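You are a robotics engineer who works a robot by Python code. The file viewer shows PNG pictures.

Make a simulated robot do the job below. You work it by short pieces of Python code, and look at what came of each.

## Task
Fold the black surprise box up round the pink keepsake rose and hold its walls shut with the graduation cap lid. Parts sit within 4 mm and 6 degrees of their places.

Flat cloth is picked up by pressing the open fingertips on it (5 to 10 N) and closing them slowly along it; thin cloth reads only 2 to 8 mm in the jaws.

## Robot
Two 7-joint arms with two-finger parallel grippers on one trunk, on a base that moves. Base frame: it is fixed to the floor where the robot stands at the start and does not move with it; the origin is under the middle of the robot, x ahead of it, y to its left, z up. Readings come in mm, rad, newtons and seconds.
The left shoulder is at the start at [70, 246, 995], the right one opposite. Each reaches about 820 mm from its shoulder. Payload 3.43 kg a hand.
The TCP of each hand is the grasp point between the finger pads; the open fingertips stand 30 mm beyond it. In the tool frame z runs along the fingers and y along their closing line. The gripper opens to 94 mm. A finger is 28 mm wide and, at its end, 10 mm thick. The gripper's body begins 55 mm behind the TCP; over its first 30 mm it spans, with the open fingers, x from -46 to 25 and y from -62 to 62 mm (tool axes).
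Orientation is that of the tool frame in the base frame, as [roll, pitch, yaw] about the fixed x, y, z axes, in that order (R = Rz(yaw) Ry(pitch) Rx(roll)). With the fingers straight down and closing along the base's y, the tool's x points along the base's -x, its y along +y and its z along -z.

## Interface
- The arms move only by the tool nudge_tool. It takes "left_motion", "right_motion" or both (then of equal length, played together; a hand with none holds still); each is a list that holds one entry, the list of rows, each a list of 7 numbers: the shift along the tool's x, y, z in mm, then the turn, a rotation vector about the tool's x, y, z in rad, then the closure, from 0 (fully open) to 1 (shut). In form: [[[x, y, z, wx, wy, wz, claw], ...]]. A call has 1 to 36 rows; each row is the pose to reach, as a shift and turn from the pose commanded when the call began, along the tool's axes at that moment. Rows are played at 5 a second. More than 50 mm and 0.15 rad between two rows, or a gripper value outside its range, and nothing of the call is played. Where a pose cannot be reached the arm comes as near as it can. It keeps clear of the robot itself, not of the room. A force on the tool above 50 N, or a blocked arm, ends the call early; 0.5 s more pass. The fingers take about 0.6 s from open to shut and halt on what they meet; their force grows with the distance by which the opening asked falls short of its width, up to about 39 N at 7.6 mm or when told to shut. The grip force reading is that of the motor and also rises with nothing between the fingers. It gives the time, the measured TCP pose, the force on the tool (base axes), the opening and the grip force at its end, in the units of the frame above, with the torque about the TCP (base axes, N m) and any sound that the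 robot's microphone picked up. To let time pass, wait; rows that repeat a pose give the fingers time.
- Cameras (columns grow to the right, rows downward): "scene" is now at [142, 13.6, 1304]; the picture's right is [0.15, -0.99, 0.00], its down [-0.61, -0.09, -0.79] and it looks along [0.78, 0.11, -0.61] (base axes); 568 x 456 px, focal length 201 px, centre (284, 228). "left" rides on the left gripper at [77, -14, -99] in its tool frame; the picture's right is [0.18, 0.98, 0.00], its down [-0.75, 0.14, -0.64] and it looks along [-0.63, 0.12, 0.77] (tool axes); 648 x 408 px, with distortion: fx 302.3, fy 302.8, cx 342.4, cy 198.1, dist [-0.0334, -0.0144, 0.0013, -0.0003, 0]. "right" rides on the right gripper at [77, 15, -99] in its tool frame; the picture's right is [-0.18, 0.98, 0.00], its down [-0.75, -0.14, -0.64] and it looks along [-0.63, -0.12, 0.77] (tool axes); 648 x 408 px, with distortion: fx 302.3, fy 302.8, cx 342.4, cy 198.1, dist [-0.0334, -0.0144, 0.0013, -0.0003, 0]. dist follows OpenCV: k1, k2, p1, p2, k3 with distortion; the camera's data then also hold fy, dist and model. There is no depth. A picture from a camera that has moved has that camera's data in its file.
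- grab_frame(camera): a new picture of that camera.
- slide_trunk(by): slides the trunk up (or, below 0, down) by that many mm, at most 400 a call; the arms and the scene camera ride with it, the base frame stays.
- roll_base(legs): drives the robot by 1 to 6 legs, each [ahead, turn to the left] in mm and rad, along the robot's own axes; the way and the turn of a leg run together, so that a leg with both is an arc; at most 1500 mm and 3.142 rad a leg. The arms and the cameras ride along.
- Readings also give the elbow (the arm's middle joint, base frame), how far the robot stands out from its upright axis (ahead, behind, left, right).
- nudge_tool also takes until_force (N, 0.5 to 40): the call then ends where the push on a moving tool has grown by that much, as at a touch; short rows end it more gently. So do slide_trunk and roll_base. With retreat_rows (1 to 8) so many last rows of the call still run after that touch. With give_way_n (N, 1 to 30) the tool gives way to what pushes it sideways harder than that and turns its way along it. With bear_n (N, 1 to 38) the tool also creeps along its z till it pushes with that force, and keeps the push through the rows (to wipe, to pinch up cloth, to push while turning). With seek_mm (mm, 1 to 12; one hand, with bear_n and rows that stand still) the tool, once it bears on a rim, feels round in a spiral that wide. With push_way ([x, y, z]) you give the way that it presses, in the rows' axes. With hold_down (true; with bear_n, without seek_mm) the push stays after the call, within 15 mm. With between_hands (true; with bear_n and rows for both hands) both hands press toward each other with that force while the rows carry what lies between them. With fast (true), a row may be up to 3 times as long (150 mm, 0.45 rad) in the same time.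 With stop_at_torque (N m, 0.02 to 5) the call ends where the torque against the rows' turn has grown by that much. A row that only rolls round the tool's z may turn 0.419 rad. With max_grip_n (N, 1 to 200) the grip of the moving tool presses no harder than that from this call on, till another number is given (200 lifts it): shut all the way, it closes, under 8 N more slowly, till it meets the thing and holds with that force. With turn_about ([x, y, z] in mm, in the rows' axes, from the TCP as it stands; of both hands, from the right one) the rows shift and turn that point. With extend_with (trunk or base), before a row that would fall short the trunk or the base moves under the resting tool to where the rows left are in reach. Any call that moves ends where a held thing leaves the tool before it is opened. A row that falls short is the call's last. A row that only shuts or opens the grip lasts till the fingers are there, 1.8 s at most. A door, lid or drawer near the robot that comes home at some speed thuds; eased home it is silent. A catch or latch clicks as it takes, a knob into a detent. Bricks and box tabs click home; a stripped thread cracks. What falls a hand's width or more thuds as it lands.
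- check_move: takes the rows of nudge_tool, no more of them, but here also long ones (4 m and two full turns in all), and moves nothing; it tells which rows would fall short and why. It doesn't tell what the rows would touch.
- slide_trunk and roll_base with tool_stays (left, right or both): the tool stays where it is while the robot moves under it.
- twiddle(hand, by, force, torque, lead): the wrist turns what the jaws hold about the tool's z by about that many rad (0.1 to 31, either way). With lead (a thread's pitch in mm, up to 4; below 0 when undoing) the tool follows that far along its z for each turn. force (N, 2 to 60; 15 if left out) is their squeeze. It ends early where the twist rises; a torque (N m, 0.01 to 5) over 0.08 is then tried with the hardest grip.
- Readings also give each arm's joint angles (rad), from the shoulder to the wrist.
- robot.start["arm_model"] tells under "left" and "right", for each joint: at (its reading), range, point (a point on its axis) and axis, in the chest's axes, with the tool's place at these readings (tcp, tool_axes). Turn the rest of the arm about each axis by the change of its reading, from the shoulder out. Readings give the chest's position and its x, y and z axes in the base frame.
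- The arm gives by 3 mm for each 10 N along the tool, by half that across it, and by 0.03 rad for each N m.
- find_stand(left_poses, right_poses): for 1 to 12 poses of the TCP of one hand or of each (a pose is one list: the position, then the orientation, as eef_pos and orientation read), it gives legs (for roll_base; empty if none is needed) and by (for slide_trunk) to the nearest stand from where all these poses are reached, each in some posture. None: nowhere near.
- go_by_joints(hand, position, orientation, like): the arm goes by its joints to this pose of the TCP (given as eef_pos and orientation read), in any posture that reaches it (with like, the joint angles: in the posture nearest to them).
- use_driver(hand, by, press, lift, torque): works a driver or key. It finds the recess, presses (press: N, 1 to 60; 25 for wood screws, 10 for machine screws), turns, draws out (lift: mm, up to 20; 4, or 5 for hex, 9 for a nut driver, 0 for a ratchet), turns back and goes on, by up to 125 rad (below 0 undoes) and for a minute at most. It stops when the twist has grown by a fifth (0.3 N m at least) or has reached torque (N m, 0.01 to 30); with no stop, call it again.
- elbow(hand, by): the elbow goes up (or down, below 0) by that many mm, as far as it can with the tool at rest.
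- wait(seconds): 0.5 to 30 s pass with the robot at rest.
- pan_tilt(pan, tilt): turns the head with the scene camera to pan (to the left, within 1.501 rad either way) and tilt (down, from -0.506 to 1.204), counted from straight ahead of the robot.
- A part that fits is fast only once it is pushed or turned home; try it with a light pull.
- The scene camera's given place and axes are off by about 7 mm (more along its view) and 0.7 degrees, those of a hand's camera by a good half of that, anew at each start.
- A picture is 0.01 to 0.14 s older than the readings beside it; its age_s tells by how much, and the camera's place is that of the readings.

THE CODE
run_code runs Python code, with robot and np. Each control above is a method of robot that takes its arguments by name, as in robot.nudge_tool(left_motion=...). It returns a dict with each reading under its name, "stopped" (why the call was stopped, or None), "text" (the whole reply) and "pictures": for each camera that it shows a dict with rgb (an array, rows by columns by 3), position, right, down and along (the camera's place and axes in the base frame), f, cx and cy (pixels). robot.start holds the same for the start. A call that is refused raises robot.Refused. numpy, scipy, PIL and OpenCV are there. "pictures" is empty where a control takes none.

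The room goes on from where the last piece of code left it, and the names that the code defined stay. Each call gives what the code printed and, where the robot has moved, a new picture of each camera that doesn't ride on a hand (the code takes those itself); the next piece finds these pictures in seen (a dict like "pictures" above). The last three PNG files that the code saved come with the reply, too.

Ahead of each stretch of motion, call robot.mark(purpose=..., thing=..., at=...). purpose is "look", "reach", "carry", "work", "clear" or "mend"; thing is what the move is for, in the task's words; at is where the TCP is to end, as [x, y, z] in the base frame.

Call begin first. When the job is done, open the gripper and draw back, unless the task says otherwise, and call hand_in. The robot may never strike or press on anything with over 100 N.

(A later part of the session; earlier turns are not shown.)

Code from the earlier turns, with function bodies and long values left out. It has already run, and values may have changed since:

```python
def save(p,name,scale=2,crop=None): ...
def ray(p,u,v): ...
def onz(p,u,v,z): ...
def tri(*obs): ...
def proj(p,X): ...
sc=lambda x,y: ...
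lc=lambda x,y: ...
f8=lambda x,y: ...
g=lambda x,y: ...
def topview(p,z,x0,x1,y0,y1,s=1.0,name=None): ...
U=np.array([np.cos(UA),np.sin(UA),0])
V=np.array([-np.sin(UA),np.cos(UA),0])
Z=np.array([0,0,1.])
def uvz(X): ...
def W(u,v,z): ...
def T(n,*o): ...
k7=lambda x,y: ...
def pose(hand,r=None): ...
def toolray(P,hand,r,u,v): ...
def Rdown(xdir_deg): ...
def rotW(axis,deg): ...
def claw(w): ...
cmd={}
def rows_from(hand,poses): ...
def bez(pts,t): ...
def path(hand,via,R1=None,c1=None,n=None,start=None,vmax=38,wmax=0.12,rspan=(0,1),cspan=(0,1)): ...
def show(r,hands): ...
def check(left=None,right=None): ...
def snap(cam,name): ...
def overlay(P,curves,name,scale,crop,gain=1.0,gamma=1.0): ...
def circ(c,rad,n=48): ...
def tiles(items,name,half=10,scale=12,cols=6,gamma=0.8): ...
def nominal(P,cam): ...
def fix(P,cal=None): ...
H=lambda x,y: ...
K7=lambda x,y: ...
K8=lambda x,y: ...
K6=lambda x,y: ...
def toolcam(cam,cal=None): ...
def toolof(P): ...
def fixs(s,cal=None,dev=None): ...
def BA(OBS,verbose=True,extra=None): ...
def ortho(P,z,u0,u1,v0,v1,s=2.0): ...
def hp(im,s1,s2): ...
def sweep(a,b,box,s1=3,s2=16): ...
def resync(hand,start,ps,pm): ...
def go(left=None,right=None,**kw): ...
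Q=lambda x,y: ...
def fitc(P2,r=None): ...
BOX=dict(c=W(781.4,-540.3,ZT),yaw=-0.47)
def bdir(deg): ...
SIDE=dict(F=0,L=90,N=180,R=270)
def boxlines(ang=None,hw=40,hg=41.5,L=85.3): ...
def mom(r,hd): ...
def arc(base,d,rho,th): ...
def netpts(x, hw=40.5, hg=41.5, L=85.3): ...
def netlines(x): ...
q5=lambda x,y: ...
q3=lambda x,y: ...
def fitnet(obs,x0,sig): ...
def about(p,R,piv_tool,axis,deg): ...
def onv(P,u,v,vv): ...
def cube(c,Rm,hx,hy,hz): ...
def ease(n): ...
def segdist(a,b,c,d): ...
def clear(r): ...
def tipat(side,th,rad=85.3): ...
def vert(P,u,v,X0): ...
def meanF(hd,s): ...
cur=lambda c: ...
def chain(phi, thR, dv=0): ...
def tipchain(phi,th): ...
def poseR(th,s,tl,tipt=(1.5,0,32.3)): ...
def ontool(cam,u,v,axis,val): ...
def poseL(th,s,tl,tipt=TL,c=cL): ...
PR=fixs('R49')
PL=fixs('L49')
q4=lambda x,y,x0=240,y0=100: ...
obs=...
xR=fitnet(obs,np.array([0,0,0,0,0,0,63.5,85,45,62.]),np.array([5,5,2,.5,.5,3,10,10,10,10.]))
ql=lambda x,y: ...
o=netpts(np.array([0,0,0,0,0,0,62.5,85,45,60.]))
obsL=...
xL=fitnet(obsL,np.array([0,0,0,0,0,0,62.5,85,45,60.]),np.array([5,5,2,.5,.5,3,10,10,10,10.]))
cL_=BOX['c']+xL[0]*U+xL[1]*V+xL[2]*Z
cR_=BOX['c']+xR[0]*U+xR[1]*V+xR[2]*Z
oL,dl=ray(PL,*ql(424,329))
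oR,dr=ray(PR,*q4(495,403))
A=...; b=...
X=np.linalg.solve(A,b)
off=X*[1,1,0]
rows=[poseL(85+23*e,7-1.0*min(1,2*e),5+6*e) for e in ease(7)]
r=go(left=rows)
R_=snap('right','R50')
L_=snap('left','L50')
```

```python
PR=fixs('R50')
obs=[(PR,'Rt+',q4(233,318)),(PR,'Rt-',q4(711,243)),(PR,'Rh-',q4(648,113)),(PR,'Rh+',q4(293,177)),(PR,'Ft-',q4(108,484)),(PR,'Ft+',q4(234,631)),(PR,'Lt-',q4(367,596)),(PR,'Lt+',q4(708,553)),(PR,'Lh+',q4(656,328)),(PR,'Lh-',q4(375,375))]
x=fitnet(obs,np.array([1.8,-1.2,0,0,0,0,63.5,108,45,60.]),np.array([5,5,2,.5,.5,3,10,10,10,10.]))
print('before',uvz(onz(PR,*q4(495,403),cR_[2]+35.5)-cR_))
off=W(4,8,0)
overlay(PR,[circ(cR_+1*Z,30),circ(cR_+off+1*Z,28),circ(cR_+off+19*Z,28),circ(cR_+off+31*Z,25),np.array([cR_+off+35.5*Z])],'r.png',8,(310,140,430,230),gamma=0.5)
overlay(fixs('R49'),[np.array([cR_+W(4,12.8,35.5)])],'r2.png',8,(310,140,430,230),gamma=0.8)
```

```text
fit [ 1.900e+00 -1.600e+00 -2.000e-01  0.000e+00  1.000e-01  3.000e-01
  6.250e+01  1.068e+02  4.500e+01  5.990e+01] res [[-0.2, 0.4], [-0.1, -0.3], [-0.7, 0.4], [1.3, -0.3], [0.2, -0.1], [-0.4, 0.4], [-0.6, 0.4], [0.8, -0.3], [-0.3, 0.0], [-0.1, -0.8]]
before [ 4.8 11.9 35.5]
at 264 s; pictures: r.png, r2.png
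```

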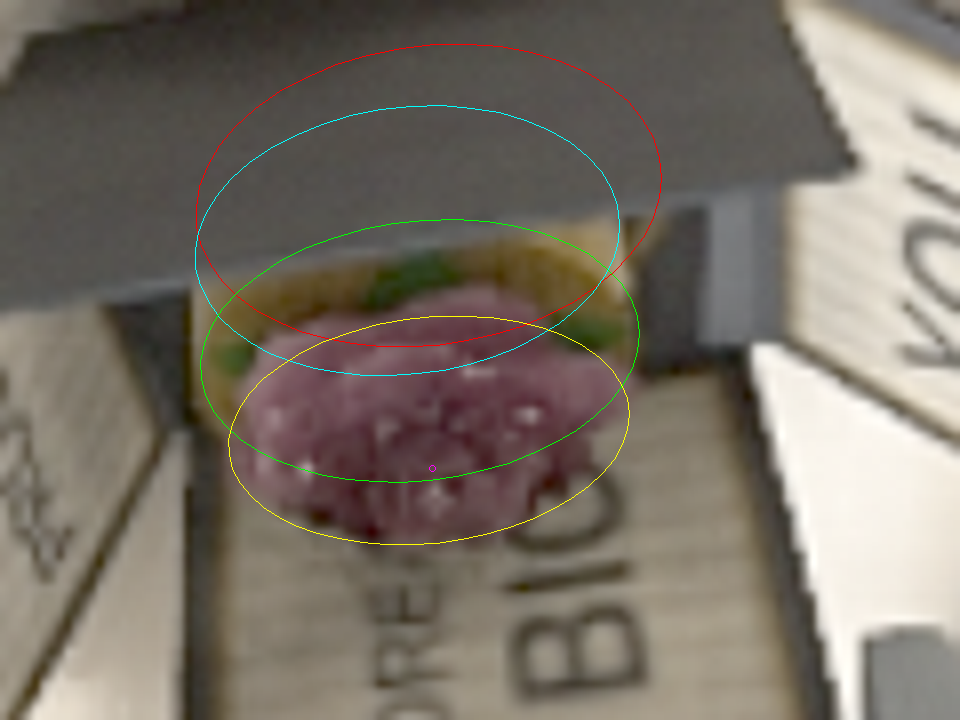

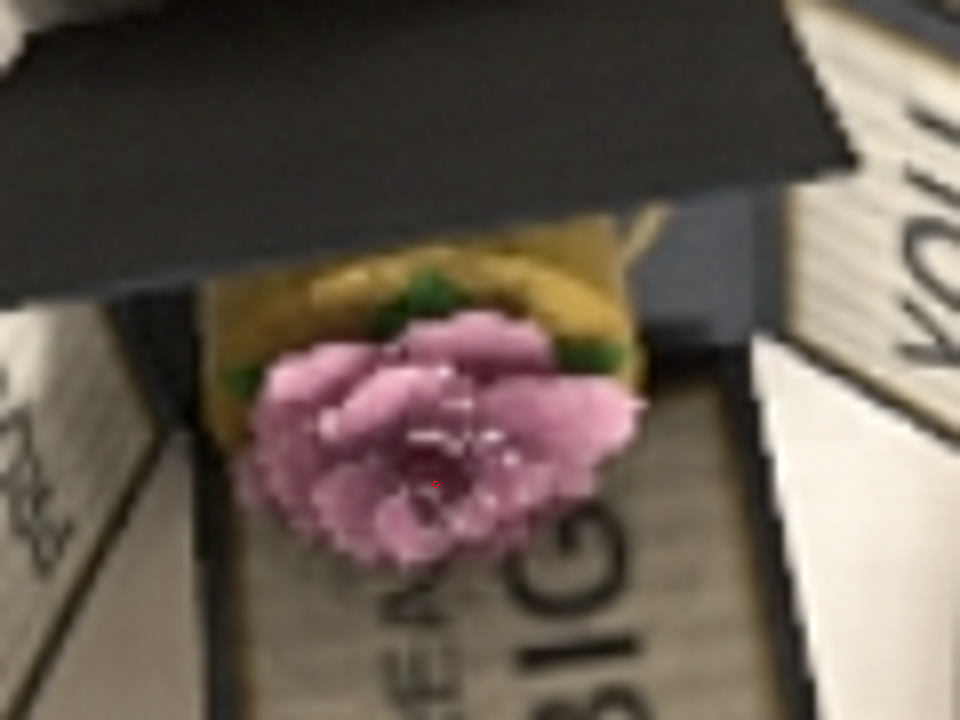

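```python
print([j['range'] for j in robot.start['arm_model']['left']['joints']] if 'joints' in robot.start['arm_model']['left'] else robot.start['arm_model']['left'])
rows=[poseL(108+9*e,6-0.3*e,11+4*e) for e in ease(4)]
print(check(left=rows+[poseL(121,5.7,16),poseL(126,5.7,18)]))
r=go(left=rows)
R_=snap('right','R51'); L_=snap('left','L51')
PR=fixs('R51'); off=W(4,3,0)
overlay(PR,[circ(cR_+1*Z,30),circ(cR_+off+1*Z,28),circ(cR_+off+19*Z,28),circ(cR_+off+31*Z,25),np.array([cR_+off+35.5*Z])],'r.png',8,(310,140,430,230),gamma=0.5)
save(R_,'r2.png',4,(240,100,480,290)); save(L_,'l.png',2)
```

```text
{'at': [2.80509, 0.24662, -0.73932, 1.44164, 0.50283, -1.53118, -0.3379], 'range': [[-1.15192, 2.96706], [-0.40143, 2.56563], [-2.56563, 2.56563], [0.03491, 2.51327], [-2.86234, 2.86234], [-2.86234, 2.86234], [-3.00197, 3.00197]], 'point': [[69.9, 177.0, 0.1], [69.9, 246.2, 0.1], [97.7, 267.4, 79.6], [181.7, 336.2, 253.3], [261.3, 413.6, 252.0], [415.7, 568.2, 188.8], [415.8, 568.2, 133.8]], 'axis': [[0.0, -1.0, -0.0001], [-0.9439, 0.0, 0.3301], [-0.3201, -0.2441, -0.9154], [-0.6956, 0.7166, 0.0522], [-0.679, -0.6794, 0.278], [0.2861, -0.8176, 0.4996], [-0.0015, -0.0012, 1.0]], 'slides': [False, False, False, False, False, False, False], 'tcp': [416.0, 568.4, -1.2], 'tool_axes': [[-1.0, 0.0003, -0.0015], [0.0003, 1.0, 0.0012], [0.0015, 0.0012, -1.0]]}
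every row is in reach
left uvz [ 770.3 -499.1  899.7] err [ 2.3 -0.1  2.6] rot err [-0.26 -0.33  0.16] F [ 0.5 -2.1  3.7] w 81.1 gf 5.1 elb [ 597.5 -309.6 1244.6] q [1.848, -0.286, 0.756, 1.073, -0.52, -1.454, -0.087]
stopped None ["left joints allow a turn about the tool's z of: [3.316, -0.873]"] chest z 1190.6 t 265.8
at 266 s; pictures: scene, r.png, r2.png, l.png
```

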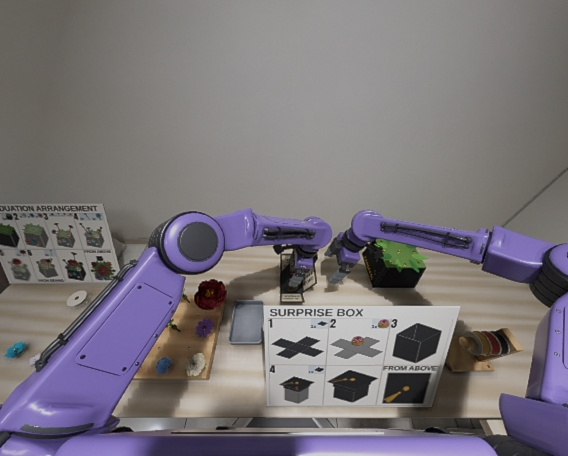

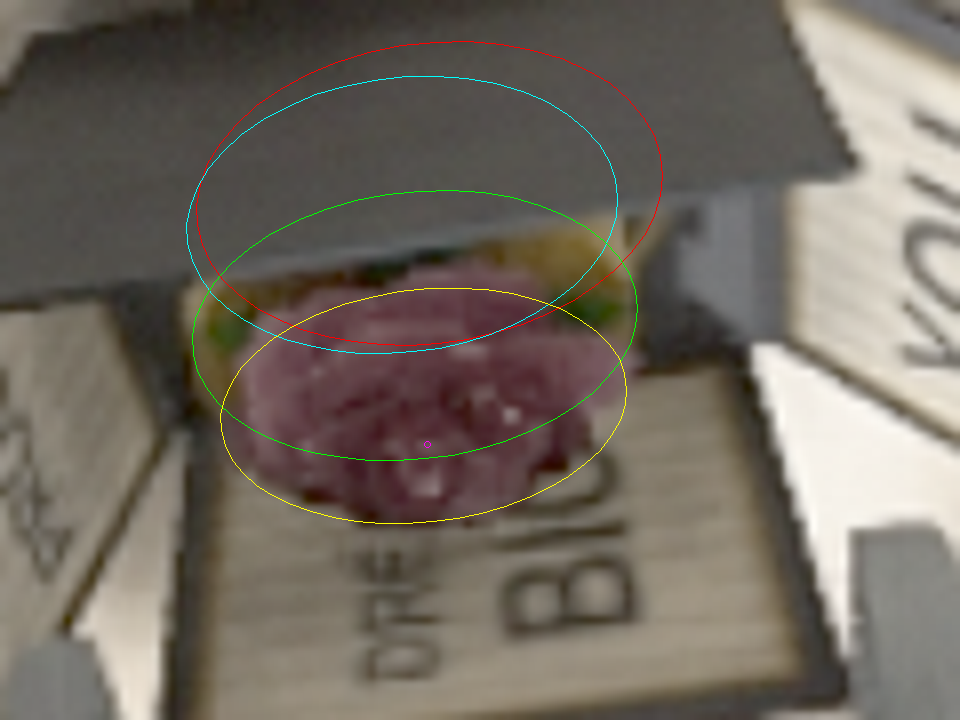

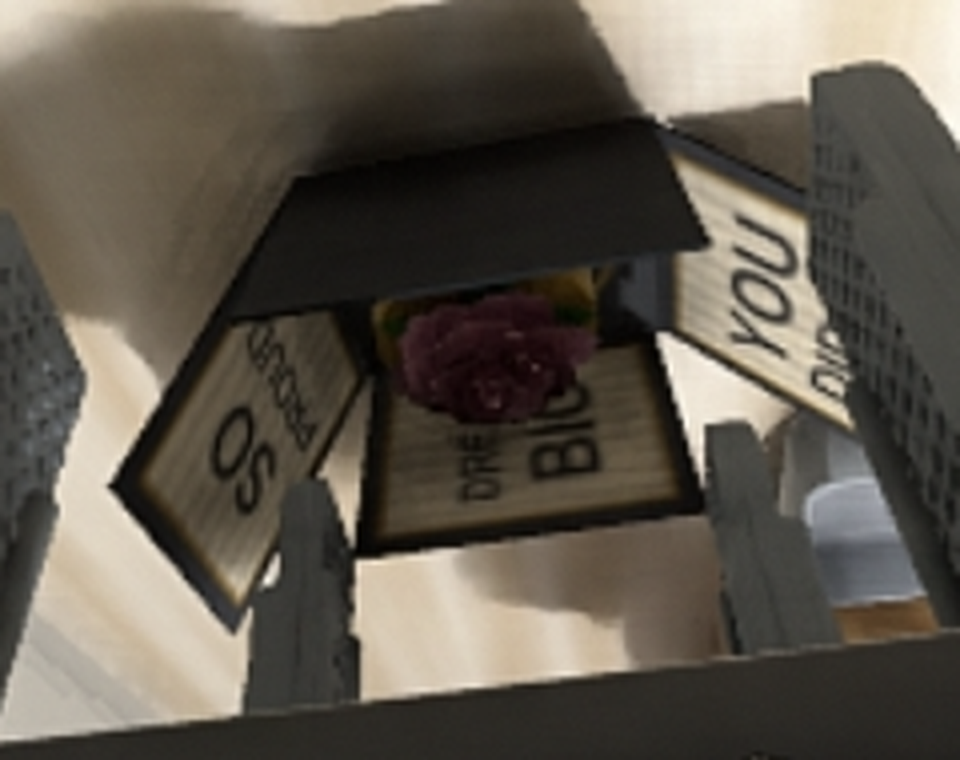

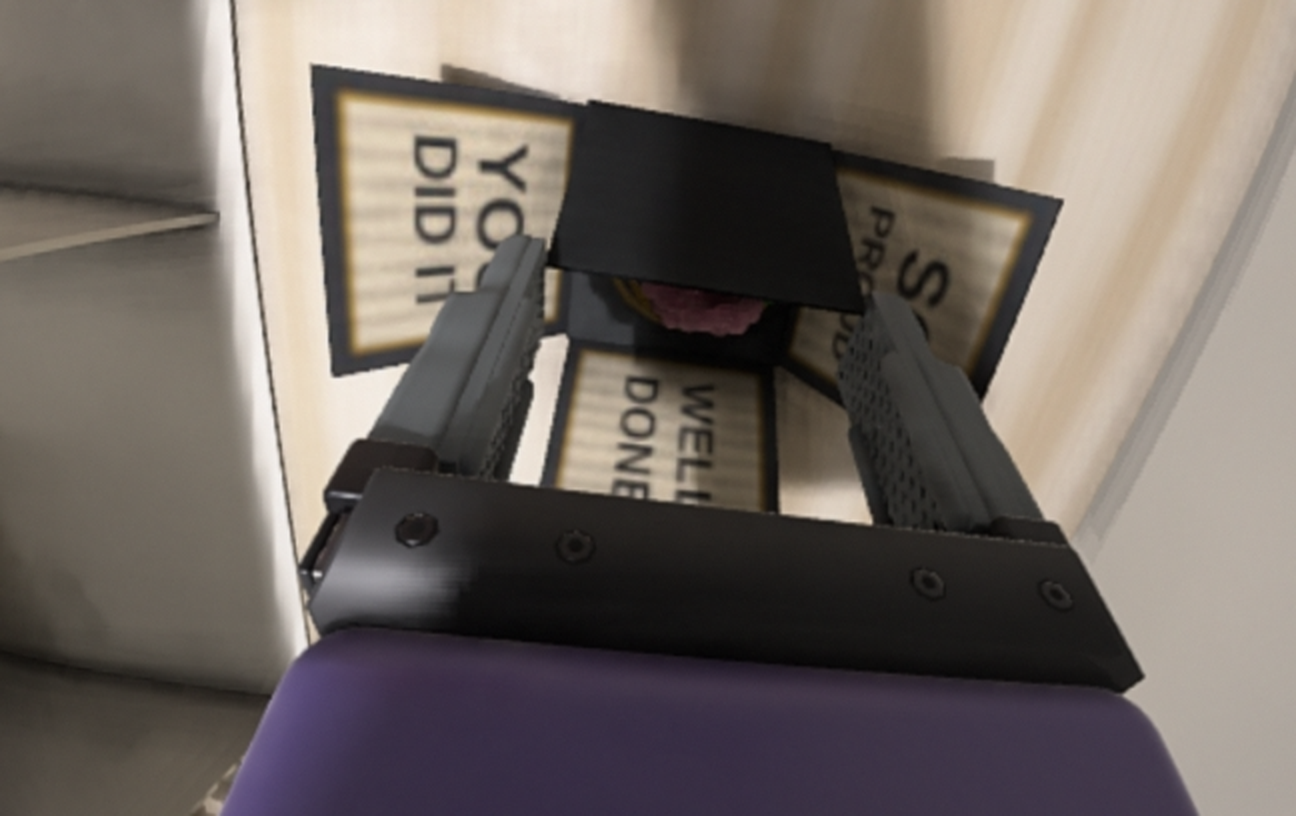

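```python
rows=[poseL(118.2,5.7,15.5),poseL(118.8,5.7,15.7)]
rows+=[poseL(118.8-51.8*e,5.7+1.3*e,15.7-35.7*e) for e in ease(12)]
print(check(left=rows))
r=go(left=rows); clear(r)
R_=snap('right','R52'); L_=snap('left','L52')
save(R_,'r2.png',4,(240,100,480,290)); save(L_,'l.png',2)
```

```text
every row is in reach
left uvz [ 770.7 -411.6  905.3] err [1.4 1.  2.5] rot err [-0.31 -0.38  0.25] F [0.1 2.2 4.4] w 81.2 gf 5.4 elb [ 598.4 -112.7 1247.8] q [1.845, 0.429, 0.911, 1.616, -0.81, -0.867, -0.49]
stopped None ["left joints allow a turn about the tool's z of: [2.793, -4.712]"] chest z 1191.4 t 269.1
left board clearance (axis): upper 317.0 fore 206.0 hand 207.0
right board clearance (axis): upper 174.0 fore 133.0 hand 199.0
at 269 s; pictures: scene, r2.png, l.png
```

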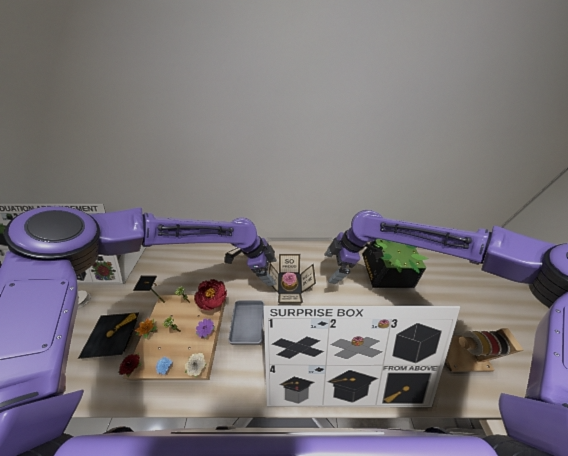

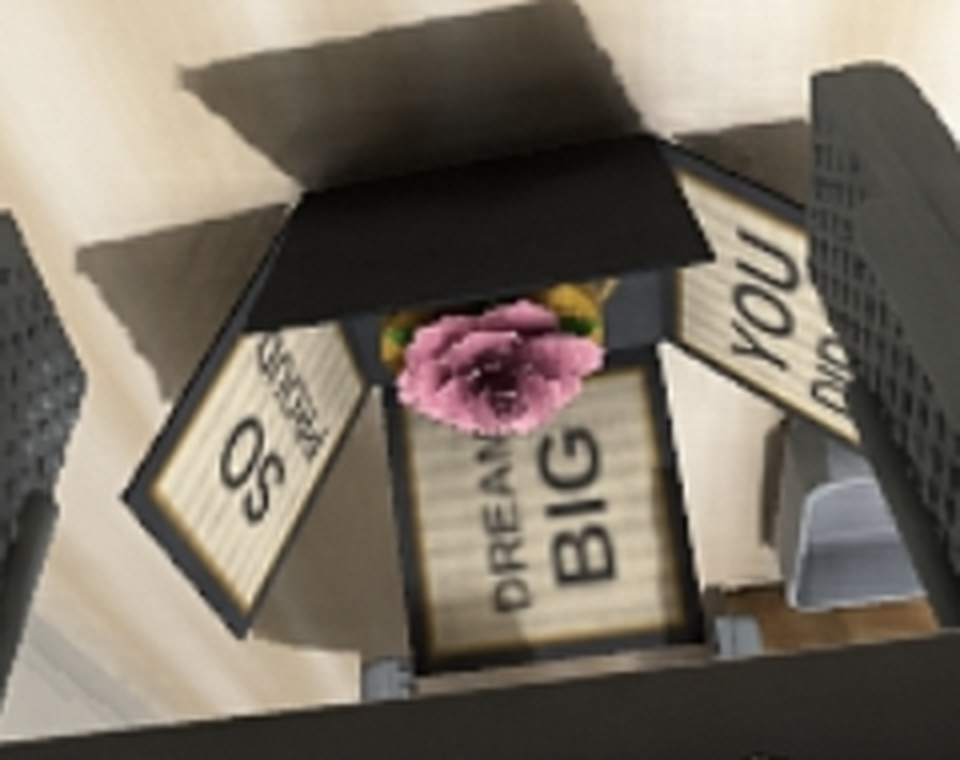

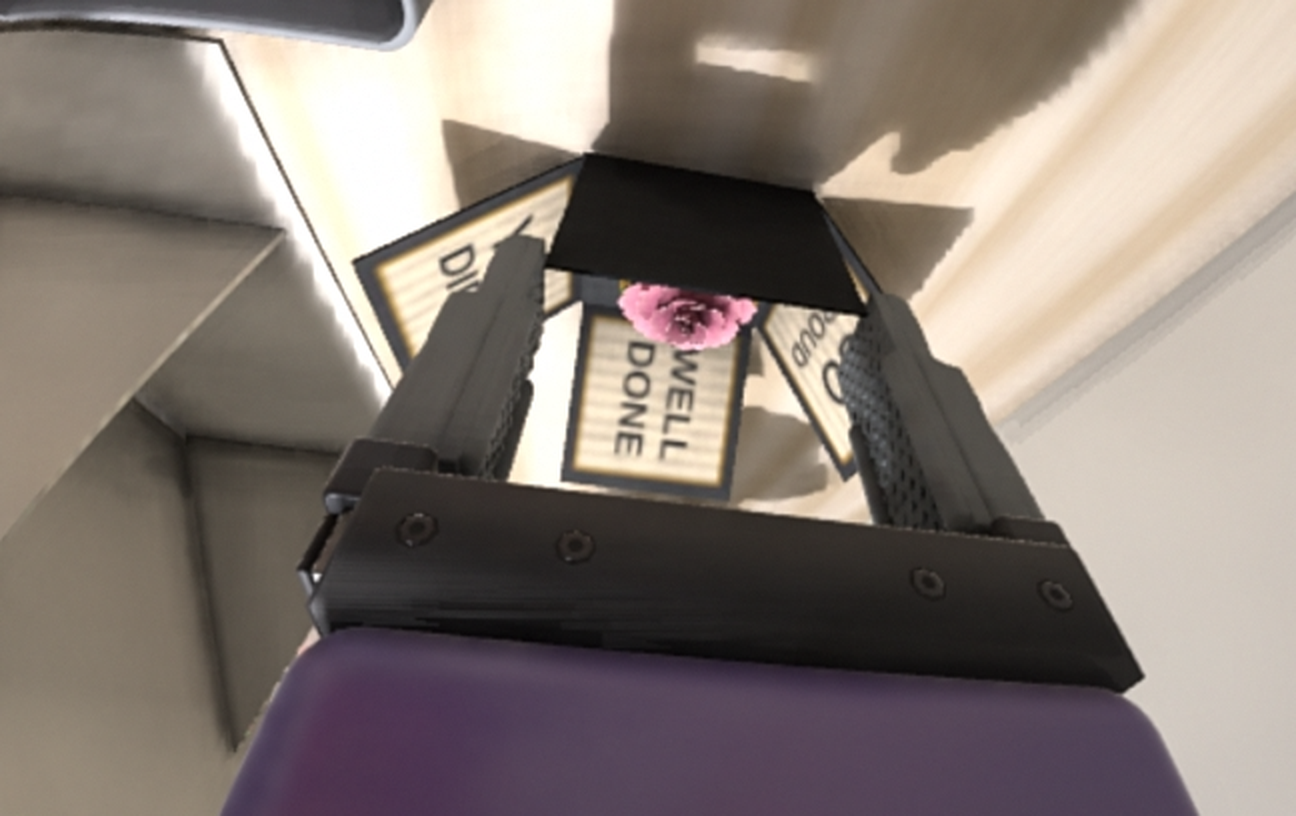

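```python
np.set_printoptions(suppress=True)
PR=fixs('R52'); PL=fixs('L52')
obs=[(PR,'Rt+',q4(244,332)),(PR,'Rt-',q4(715,259)),(PR,'Rh-',q4(657,132)),(PR,'Rh+',q4(303,194)),(PR,'Ft-',q4(122,494)),(PR,'Ft+',q4(243,638)),(PR,'Lt-',q4(414,677)),(PR,'Lt+',q4(708,641)),(PR,'Lh+',q4(659,343)),(PR,'Lh-',q4(381,386))]
xR=fitnet(obs,np.array([1.8,5,0,0,0,0,62.5,70,45,60.]),np.array([5,5,1,.5,.5,3,3,10,10,3.]))
Hh=lambda x,y:np.array(H(x,y))
obsL=[(PL,'Lt+',Hh(546,266)),(PL,'Lt-',Hh(866,314)),(PL,'Lh+',Hh(585,153)),(PL,'Lh-',Hh(813,191)),(PL,'Rt-',Hh(560,479)),(PL,'Rt+',Hh(730,501)),(PL,'Nt-',Hh(353,261)),(PL,'Ft-',Hh(846,481))]
xL=fitnet(obsL,np.array([-.8,4,0,0,0,0,62.5,70,45,60.]),np.array([5,5,1,.5,.5,3,3,10,10,3.]))
cL_=BOX['c']+xL[0]*U+xL[1]*V+xL[2]*Z; cR_=BOX['c']+xR[0]*U+xR[1]*V+xR[2]*Z
print(uvz(cL_),uvz(cR_))
def roseoff(pl,pr):
    oL,dl=ray(PL,*pl); oR,dr=ray(PR,*pr)
    A=np.zeros((3,3)); b=np.zeros(3)
    for o_,d_ in((oL-cL_,dl),(oR-cR_,dr)):
        Mm=np.eye(3)-np.outer(d_,d_); A+=Mm; b+=Mm@o_
    X=np.linalg.solve(A,b); print('flower centre',uvz(X),np.linalg.norm(np.cross(X-(oL-cL_),dl))); return X
off=W(4,0,0)
overlay(PR,[circ(cR_+1*Z,30),circ(cR_+off+1*Z,28),circ(cR_+off+19*Z,28),circ(cR_+off+31*Z,25),np.array([cR_+off+35.5*Z])],'r.png',8,(310,140,430,230),gamma=0.8)
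overlay(PL,[circ(cL_+1*Z,30),circ(cL_+off+1*Z,28),circ(cL_+off+19*Z,28),circ(cL_+off+31*Z,25),np.array([cL_+off+35.5*Z])],'l.png',8,(285,110,405,200),gamma=0.8)
```

```text
fit [ 1.   4.8 -0.4  0.1  0.4  0.2 62.5 69.2 45.  59.2] res [[0.1, 0.1], [0.0, -0.1], [-1.5, 0.2], [1.4, -0.7], [0.1, 0.5], [-0.5, 0.6], [0.1, 0.4], [0.2, 0.7], [-0.1, -0.6], [0.1, -1.0]]
fit [-1.5  1.3 -0.8  0.   0.4 -0.  62.5 69.  46.2 59.2] res [[-0.8, -0.2], [0.4, 0.4], [1.7, -0.3], [-0.9, -0.0], [0.2, 0.9], [-0.2, -0.4], [-0.2, 0.1], [-0.1, -0.3]]
[ 768.  -486.   796.7] [ 770.5 -482.5  797.1]
at 269 s; pictures: r.png, l.png
```

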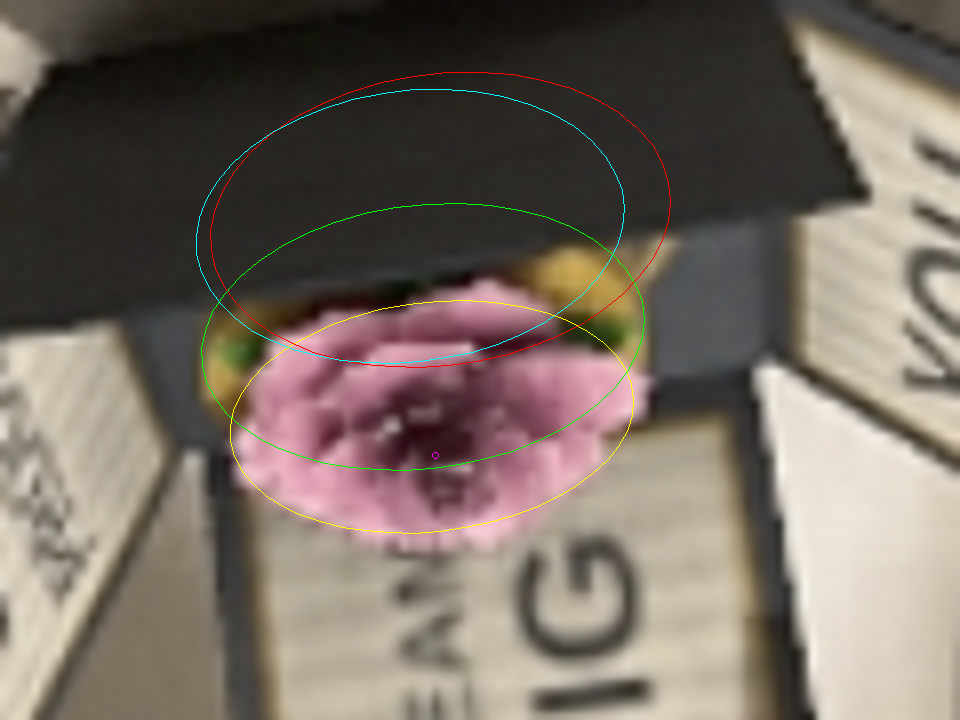

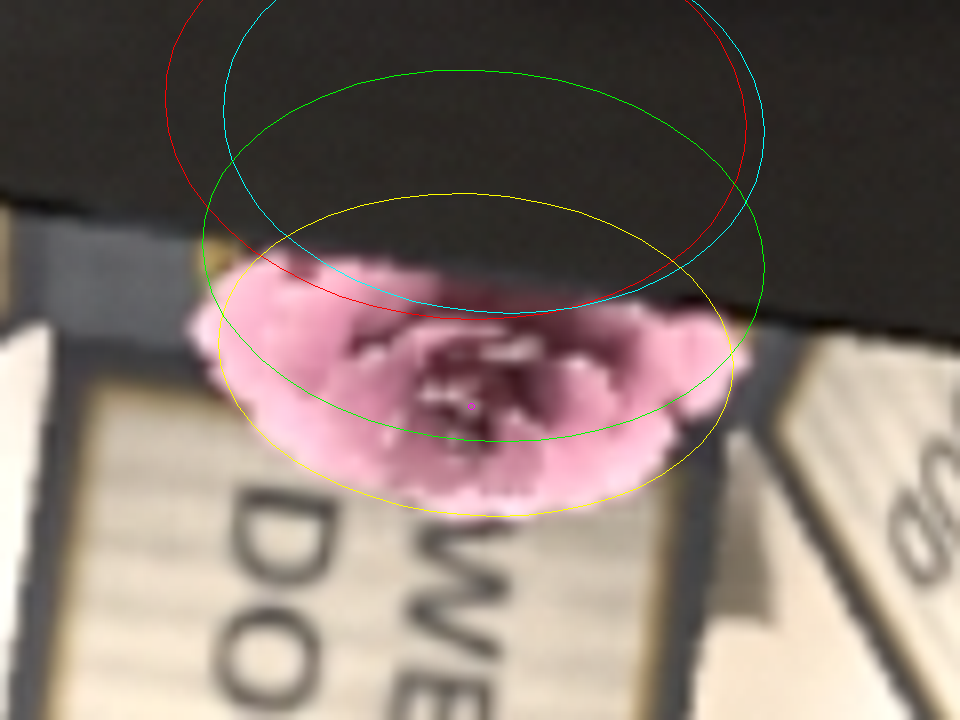

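```python
BOX['c']=W(770.3,-483,797.5); BOX['yaw']=-0.6
bu=bdir(0); bv=bdir(90)
def B(u,v,h): return BOX['c']+u*bu+v*bv+h*Z
def Bi(X): d=np.array(X)-BOX['c']; return np.array([d@bu,d@bv,d[2]]).round(1)
RV=Rdown(270-0.6)
EN=np.array([0,47,32.3]); EF=np.array([0,-47,32.3])
def rpose(pt_tool,X,roll=0,phi=0,c=0.0):
    R=rotW(bu,phi)@rotW(bv,-roll)@RV
    return (X-R@np.array(pt_tool),R,c)
t=rpose(EN,B(0,0,0),9,0); print('far edge rel',Bi(t[0]+t[1]@EF)); t=rpose((0,0,32.3),B(0,0,0),0,50); print('tcp rel tip',Bi(t[0]))
vf=-23.5
start=rpose(EN,B(-107,vf,47))
robot.mark(purpose='reach',thing='near wall of the black surprise box',at=start[0].tolist())
p0=cmd['right'][0]
rows=path('right',[W(745,-560,938),start[0]+48*Z,start[0]+30*Z,start[0]],R1=start[1],c1=0.0,rspan=(0,.7),n=10)
for p,R,c in rows: print(Bi(p+R@EN),Bi(p+R@EF))
print(check(right=rows))
```

```text
far edge rel [92.8 -0.  14.7]
tcp rel tip [ -0.  -24.7  20.8]
[ -49.  -126.7  102.2] [  45.  -128.2  102.4]
[ -54.6 -114.7  102.8] [  39.4 -116.   103. ]
[-61.9 -99.8 102.8] [  32.  -100.9  103. ]
[-70.8 -83.2 101.7] [ 23.2 -84.  101.9]
[-80.7 -66.   99. ] [ 13.3 -66.5  99.1]
[-90.8 -49.6  93.8] [  3.2 -49.7  93.8]
[-100.   -34.9   84.7] [ -6.  -34.9  84.7]
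[-105.6  -25.7   70.6] [-11.6 -25.7  70.6]
[-106.9  -23.6   56.5] [-12.9 -23.6  56.5]
[-107.   -23.5   47. ] [-13.  -23.5  47. ]
every row is in reach
at 269 s; pictures: scene
```

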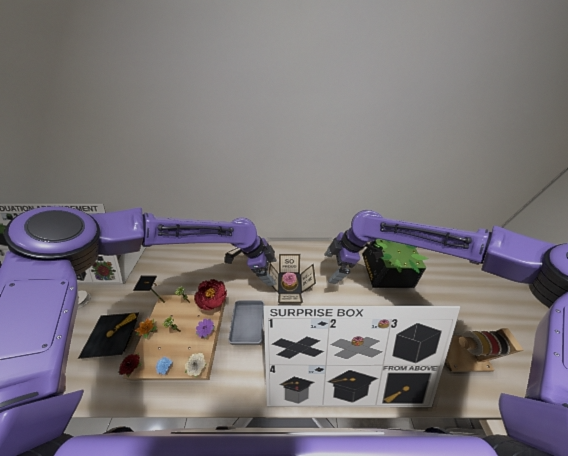

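```python
start=rpose(EN,B(-108,vf,47))
robot.mark(purpose='reach',thing='near wall of the black surprise box',at=start[0].tolist())
rows=path('right',[W(745,-560,938),start[0]+48*Z,start[0]+30*Z,start[0]],R1=start[1],c1=0.0,rspan=(0,.7),n=10)
r=go(right=rows); clear(r); print(uvz(r['left_contact_force']))
R_=snap('right','R53'); L_=snap('left','L53')
overlay(fixs('R53'),netlines(np.array([0,0,0,0,0,0,62.5,69,45,59.5])),'r.png',2,(0,0,648,408)); save(L_,'l.png',2)
```

```text
right uvz [ 707.6 -505.9  876.5] err [-1.5 -0.  -0.3] rot err [-0.03 -0.06  0.19] F [-0.5  0.3 -0.1] w 94.0 gf 0.1 elb [ 604.7 -770.4 1246.1] q [1.827, 0.321, 0.937, 1.756, -1.08, -1.169, 0.052]
stopped None ["right joints allow a turn about the tool's z of: [3.84, -3.142]"] chest z 1190.5 t 271.5
left board clearance (axis): upper 317.0 fore 206.0 hand 208.0
right board clearance (axis): upper 171.0 fore 119.0 hand 136.0
[0.5 1.3 2.3]
at 271 s; pictures: scene, r.png, l.png
```

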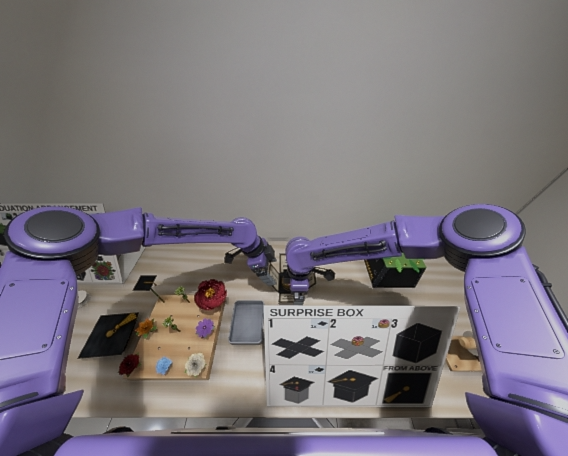

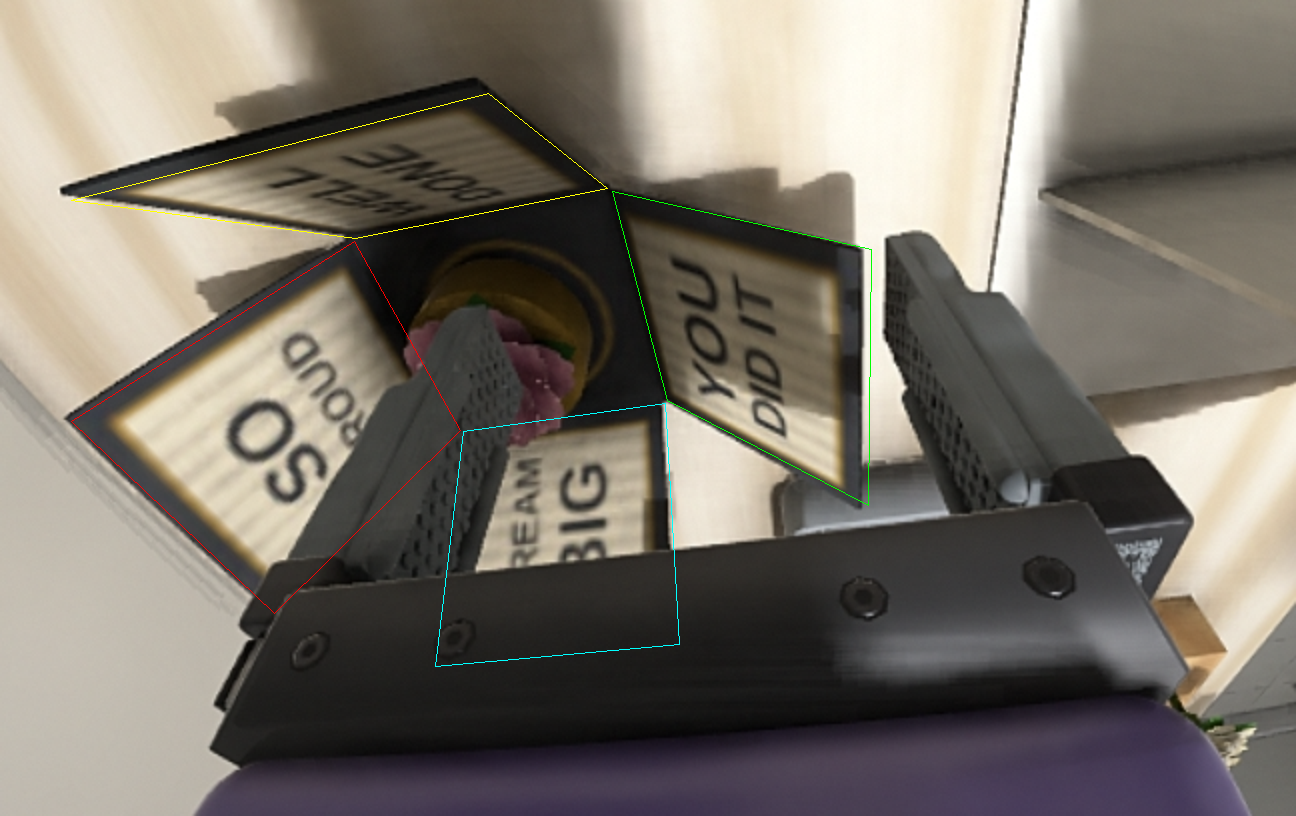

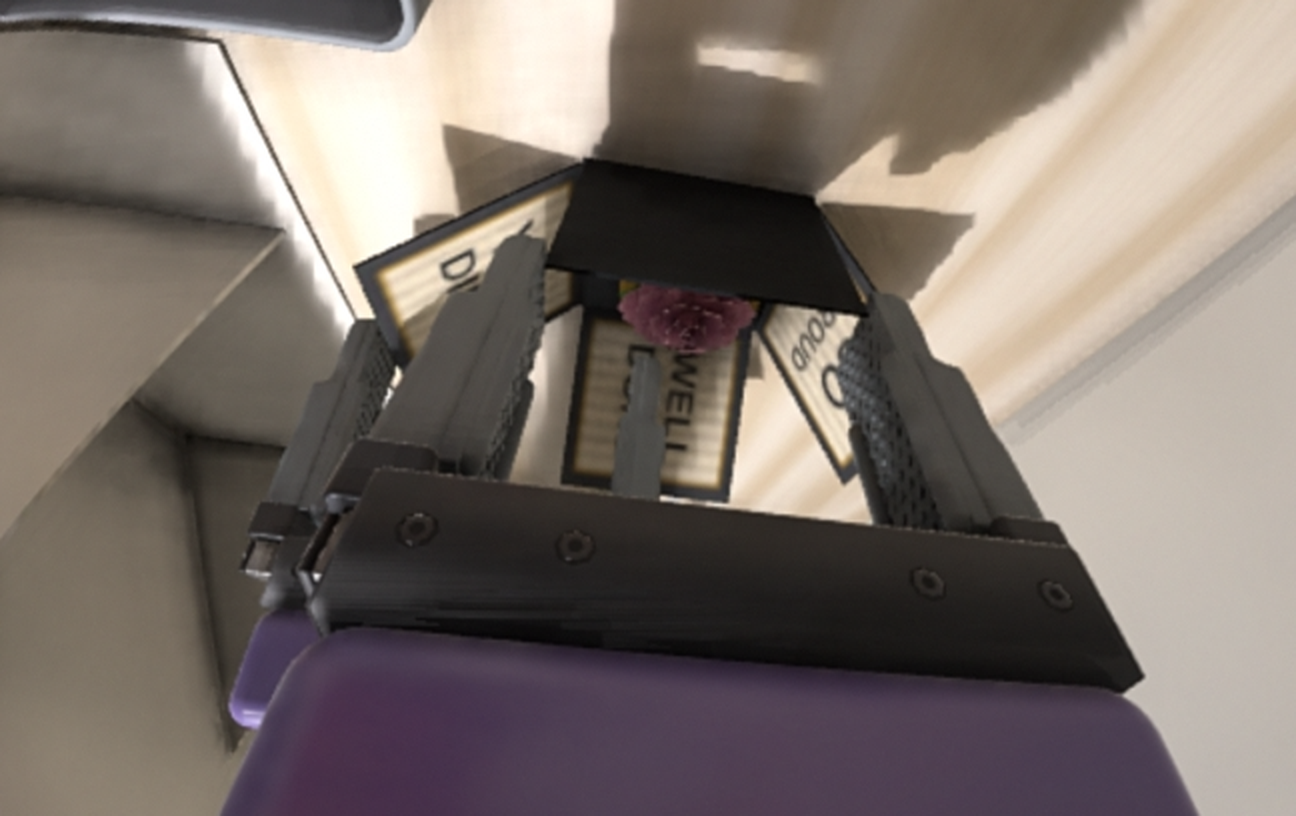

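```python
PR=fixs('R53')
obs=[(PR,'Rt+',Hh(61,190)),(PR,'Rt-',Hh(477,78)),(PR,'Rh-',Hh(606,187)),(PR,'Rh+',Hh(352,237)),(PR,'Ft-',Hh(64,418)),(PR,'Nt+',Hh(862,248)),(PR,'Nt-',Hh(862,508)),(PR,'Lh+',Hh(666,402))]
xR=fitnet(obs,np.array([0,0,0,0,0,0,62.5,69,46,59.]),np.array([5,5,1,.5,.5,3,3,1,3,3.]))
def Epos(th,r=76.):
    a=np.deg2rad(th); roll=9*np.clip((th-55)/45,0,1)
    if th<85:
        e=np.interp(th,[46,85],[14,9.2]); u=-41.5-85.3*np.cos(a)-0.5+e*np.tan(np.deg2rad(roll))*(th<90-roll); h=85.3*np.sin(a)-e
        u=min(u,-41.5-h/np.tan(a)-0.5)
    else:
        u=-41.5-r*np.cos(a)-0.5*np.sin(a); h=r*np.sin(a)-0.5*np.cos(a)
    return rpose(EN,B(u,vf,h),roll)
ths=46+(117-46)*ease(12)
rows=[Epos(46)]+[Epos(t) for t in ths]
for t,(p,R,c) in zip([46]+list(ths),rows): print(round(t),Bi(p+R@EN),Bi(p+R@EF))
print(check(right=rows))
```

```text
fit [ 0.4 -1.   0.4  0.1  0.1  0.3 61.2 69.  46.4 58.6] res [[0.6, 0.2], [-0.0, -0.2], [-0.7, -0.5], [0.1, -0.2], [-0.0, 0.1], [0.1, 0.2], [0.6, 0.5], [-1.0, -0.2]]
46 [-101.3  -23.5   47.4] [ -7.3 -23.5  47.4]
49 [-97.7 -23.5  51. ] [ -3.7 -23.5  51. ]
54 [-92.3 -23.5  55.9] [  1.7 -23.5  55.9]
60 [-84.8 -23.5  61.4] [  9.2 -23.5  62.9]
67 [-75.5 -23.5  66.8] [ 18.4 -23.5  70.5]
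74 [-65.  -23.5  71.4] [ 28.8 -23.5  77.5]
82 [-53.7 -23.5  74.7] [ 39.9 -23.5  83.4]
89 [-43.1 -23.5  76. ] [ 50.2 -23.5  87.2]
96 [-33.4 -23.5  75.6] [ 59.6 -23.5  89.1]
103 [-24.6 -23.5  74.1] [ 68.3 -23.5  88.8]
109 [-17.1 -23.5  72. ] [ 75.8 -23.5  86.7]
114 [-11.3 -23.5  69.7] [ 81.5 -23.5  84.4]
117 [ -7.4 -23.5  67.9] [ 85.4 -23.5  82.6]
every row is in reach
at 271 s; pictures: scene
```

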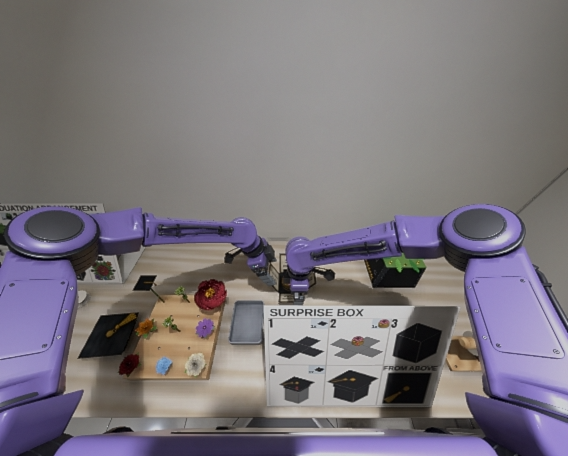

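```python
ths=46+(119.5-46)*ease(12)
rows=[Epos(46)]+[Epos(t) for t in ths]
robot.mark(purpose='work',thing='near wall of the black surprise box',at=rows[-1][0].tolist())
r=go(right=rows,left=[tuple(cmd['left'])],max_grip_n=8); clear(r)
R_=snap('right','R54'); L_=snap('left','L54')
overlay(fixs('R54'),netlines(np.array([0.4,-1,0,0,0,0,61.5,69,118,58.6])),'r.png',2,(0,0,648,408),gamma=0.8); save(L_,'l.png',2)
```

```text
left uvz [ 771.  -411.7  903.3] err [1.7 0.9 0.5] rot err [-0.28 -0.22  0.21] F [-0.1  0.1  1.4] w 81.1 gf 5.2 elb [ 601.4 -109.3 1247.8] q [1.836, 0.424, 0.909, 1.607, -0.812, -0.866, -0.494]
right uvz [ 806.  -506.1  902.7] err [-0.9  0.8 -0.4] rot err [-0.35  0.21  0.19] F [-0.2  0.3  0.3] w 94.0 gf 0.0 elb [ 609.1 -753.6 1237.9] q [1.785, 0.267, 0.991, 1.473, -1.108, -1.199, -0.094]
stopped None ["left joints allow a turn about the tool's z of: [2.793, -4.712]", "right joints allow a turn about the tool's z of: [3.84, -2.967]"] chest z 1194.1 t 274.4
left board clearance (axis): upper 318.0 fore 206.0 hand 208.0
right board clearance (axis): upper 165.0 fore 156.0 hand 207.0
at 274 s; pictures: scene, r.png, l.png
```

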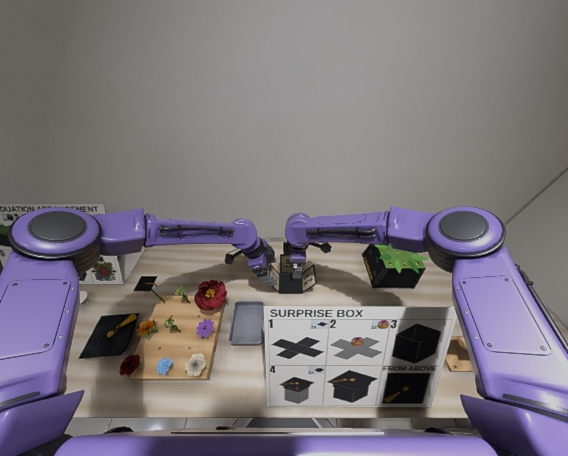

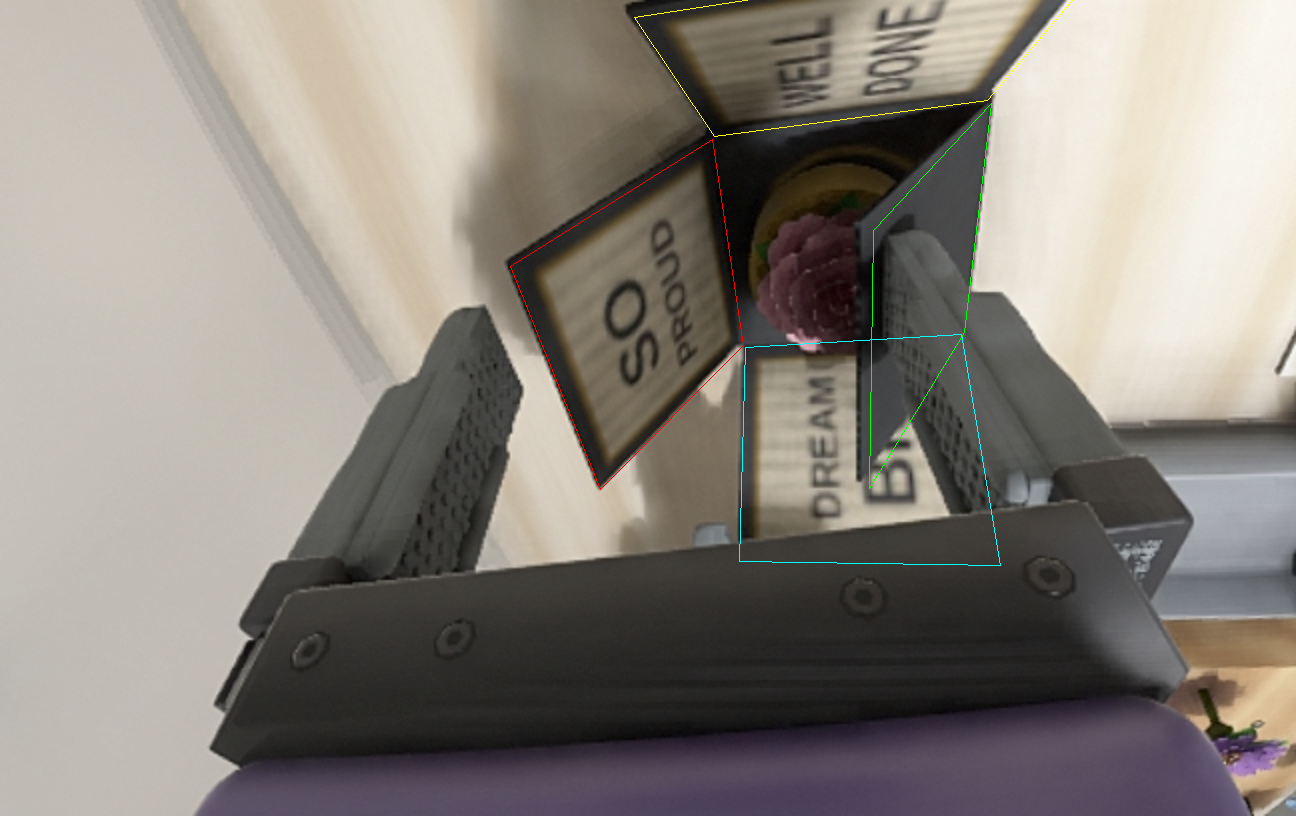

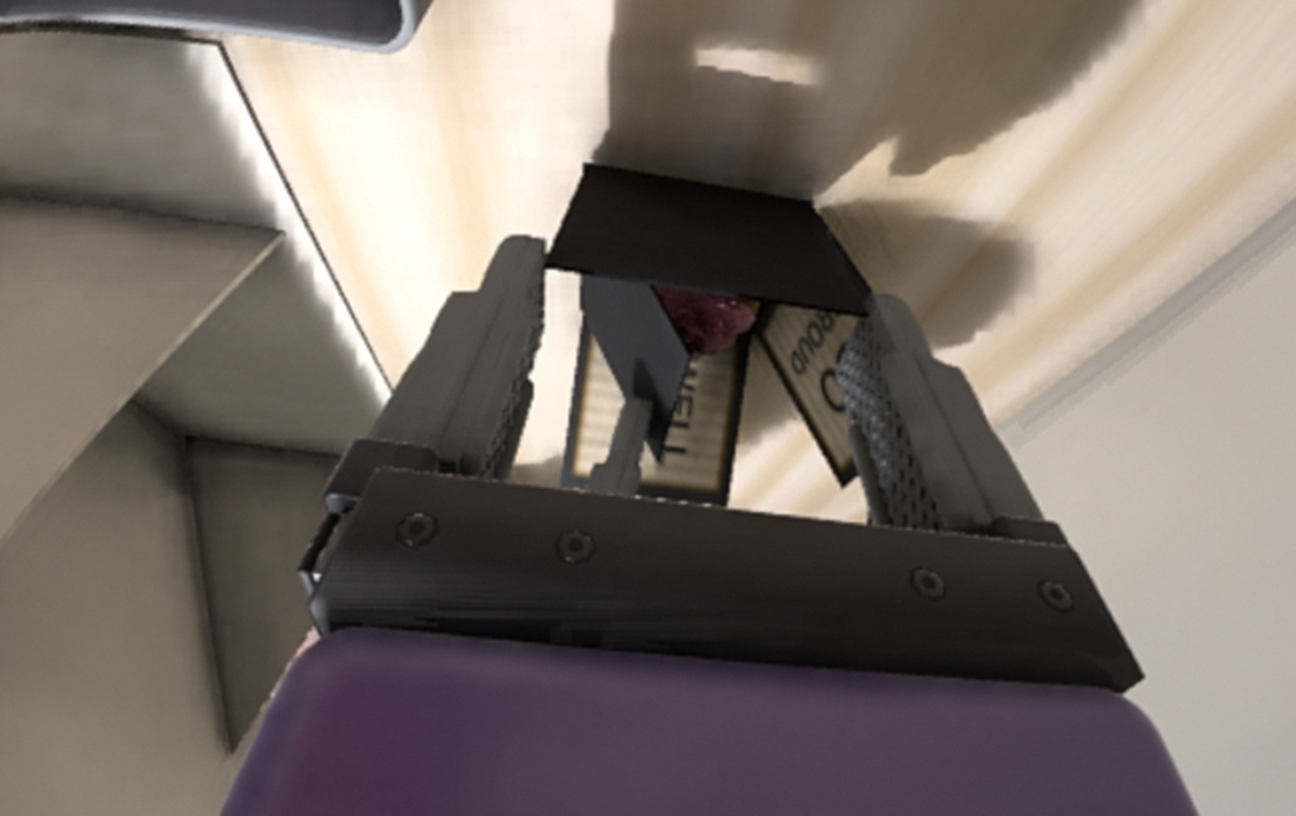

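```python
PR=fixs('R54')
obs=[(PR,'Rt+',Hh(626,7)),(PR,'Rh-',Hh(990,97)),(PR,'Rh+',Hh(712,133)),(PR,'Ft-',Hh(505,262)),(PR,'Ft+',Hh(598,489)),(PR,'Nt+',Hh(857,223)),(PR,'Nt-',Hh(858,482)),(PR,'Lh-',Hh(742,346))]
xR=fitnet(obs,np.array([0,-1,0,0,0,0,61.5,69,120,58.6]),np.array([5,5,1,.5,.5,3,3,1,3,3.]))
o=netpts(xR); p,R=pose('right')
print('F tip',Bi(o['Ft-']),Bi(o['Ft+']),'far edge',Bi(p+R@EF),'near edge',Bi(p+R@EN))
cR_=BOX['c']+xR[0]*U+xR[1]*V+xR[2]*Z; off=W(4,0.5,0)
overlay(PR,[circ(cR_+1*Z,30),circ(cR_+off+1*Z,28),circ(cR_+off+19*Z,28),circ(cR_+off+31*Z,25),np.array([cR_+off+35.5*Z])],'r.png',7,(345,50,505,190),gamma=0.55)
```

```text
fit [  0.9  -2.7   1.1   0.    0.2   0.   61.8  69.  120.   58.3] res [[0.4, -0.0], [-1.2, -0.4], [0.0, -0.5], [0.2, -0.0], [-0.2, -0.1], [-0.2, 0.2], [-0.1, 0.8], [1.0, -0.1]]
F tip [ 83.  -43.2  75.9] [83.  37.8 76. ] far edge [ 87.2 -22.6  80.3] near edge [ -5.7 -23.   66.2]
at 274 s; pictures: r.png
```

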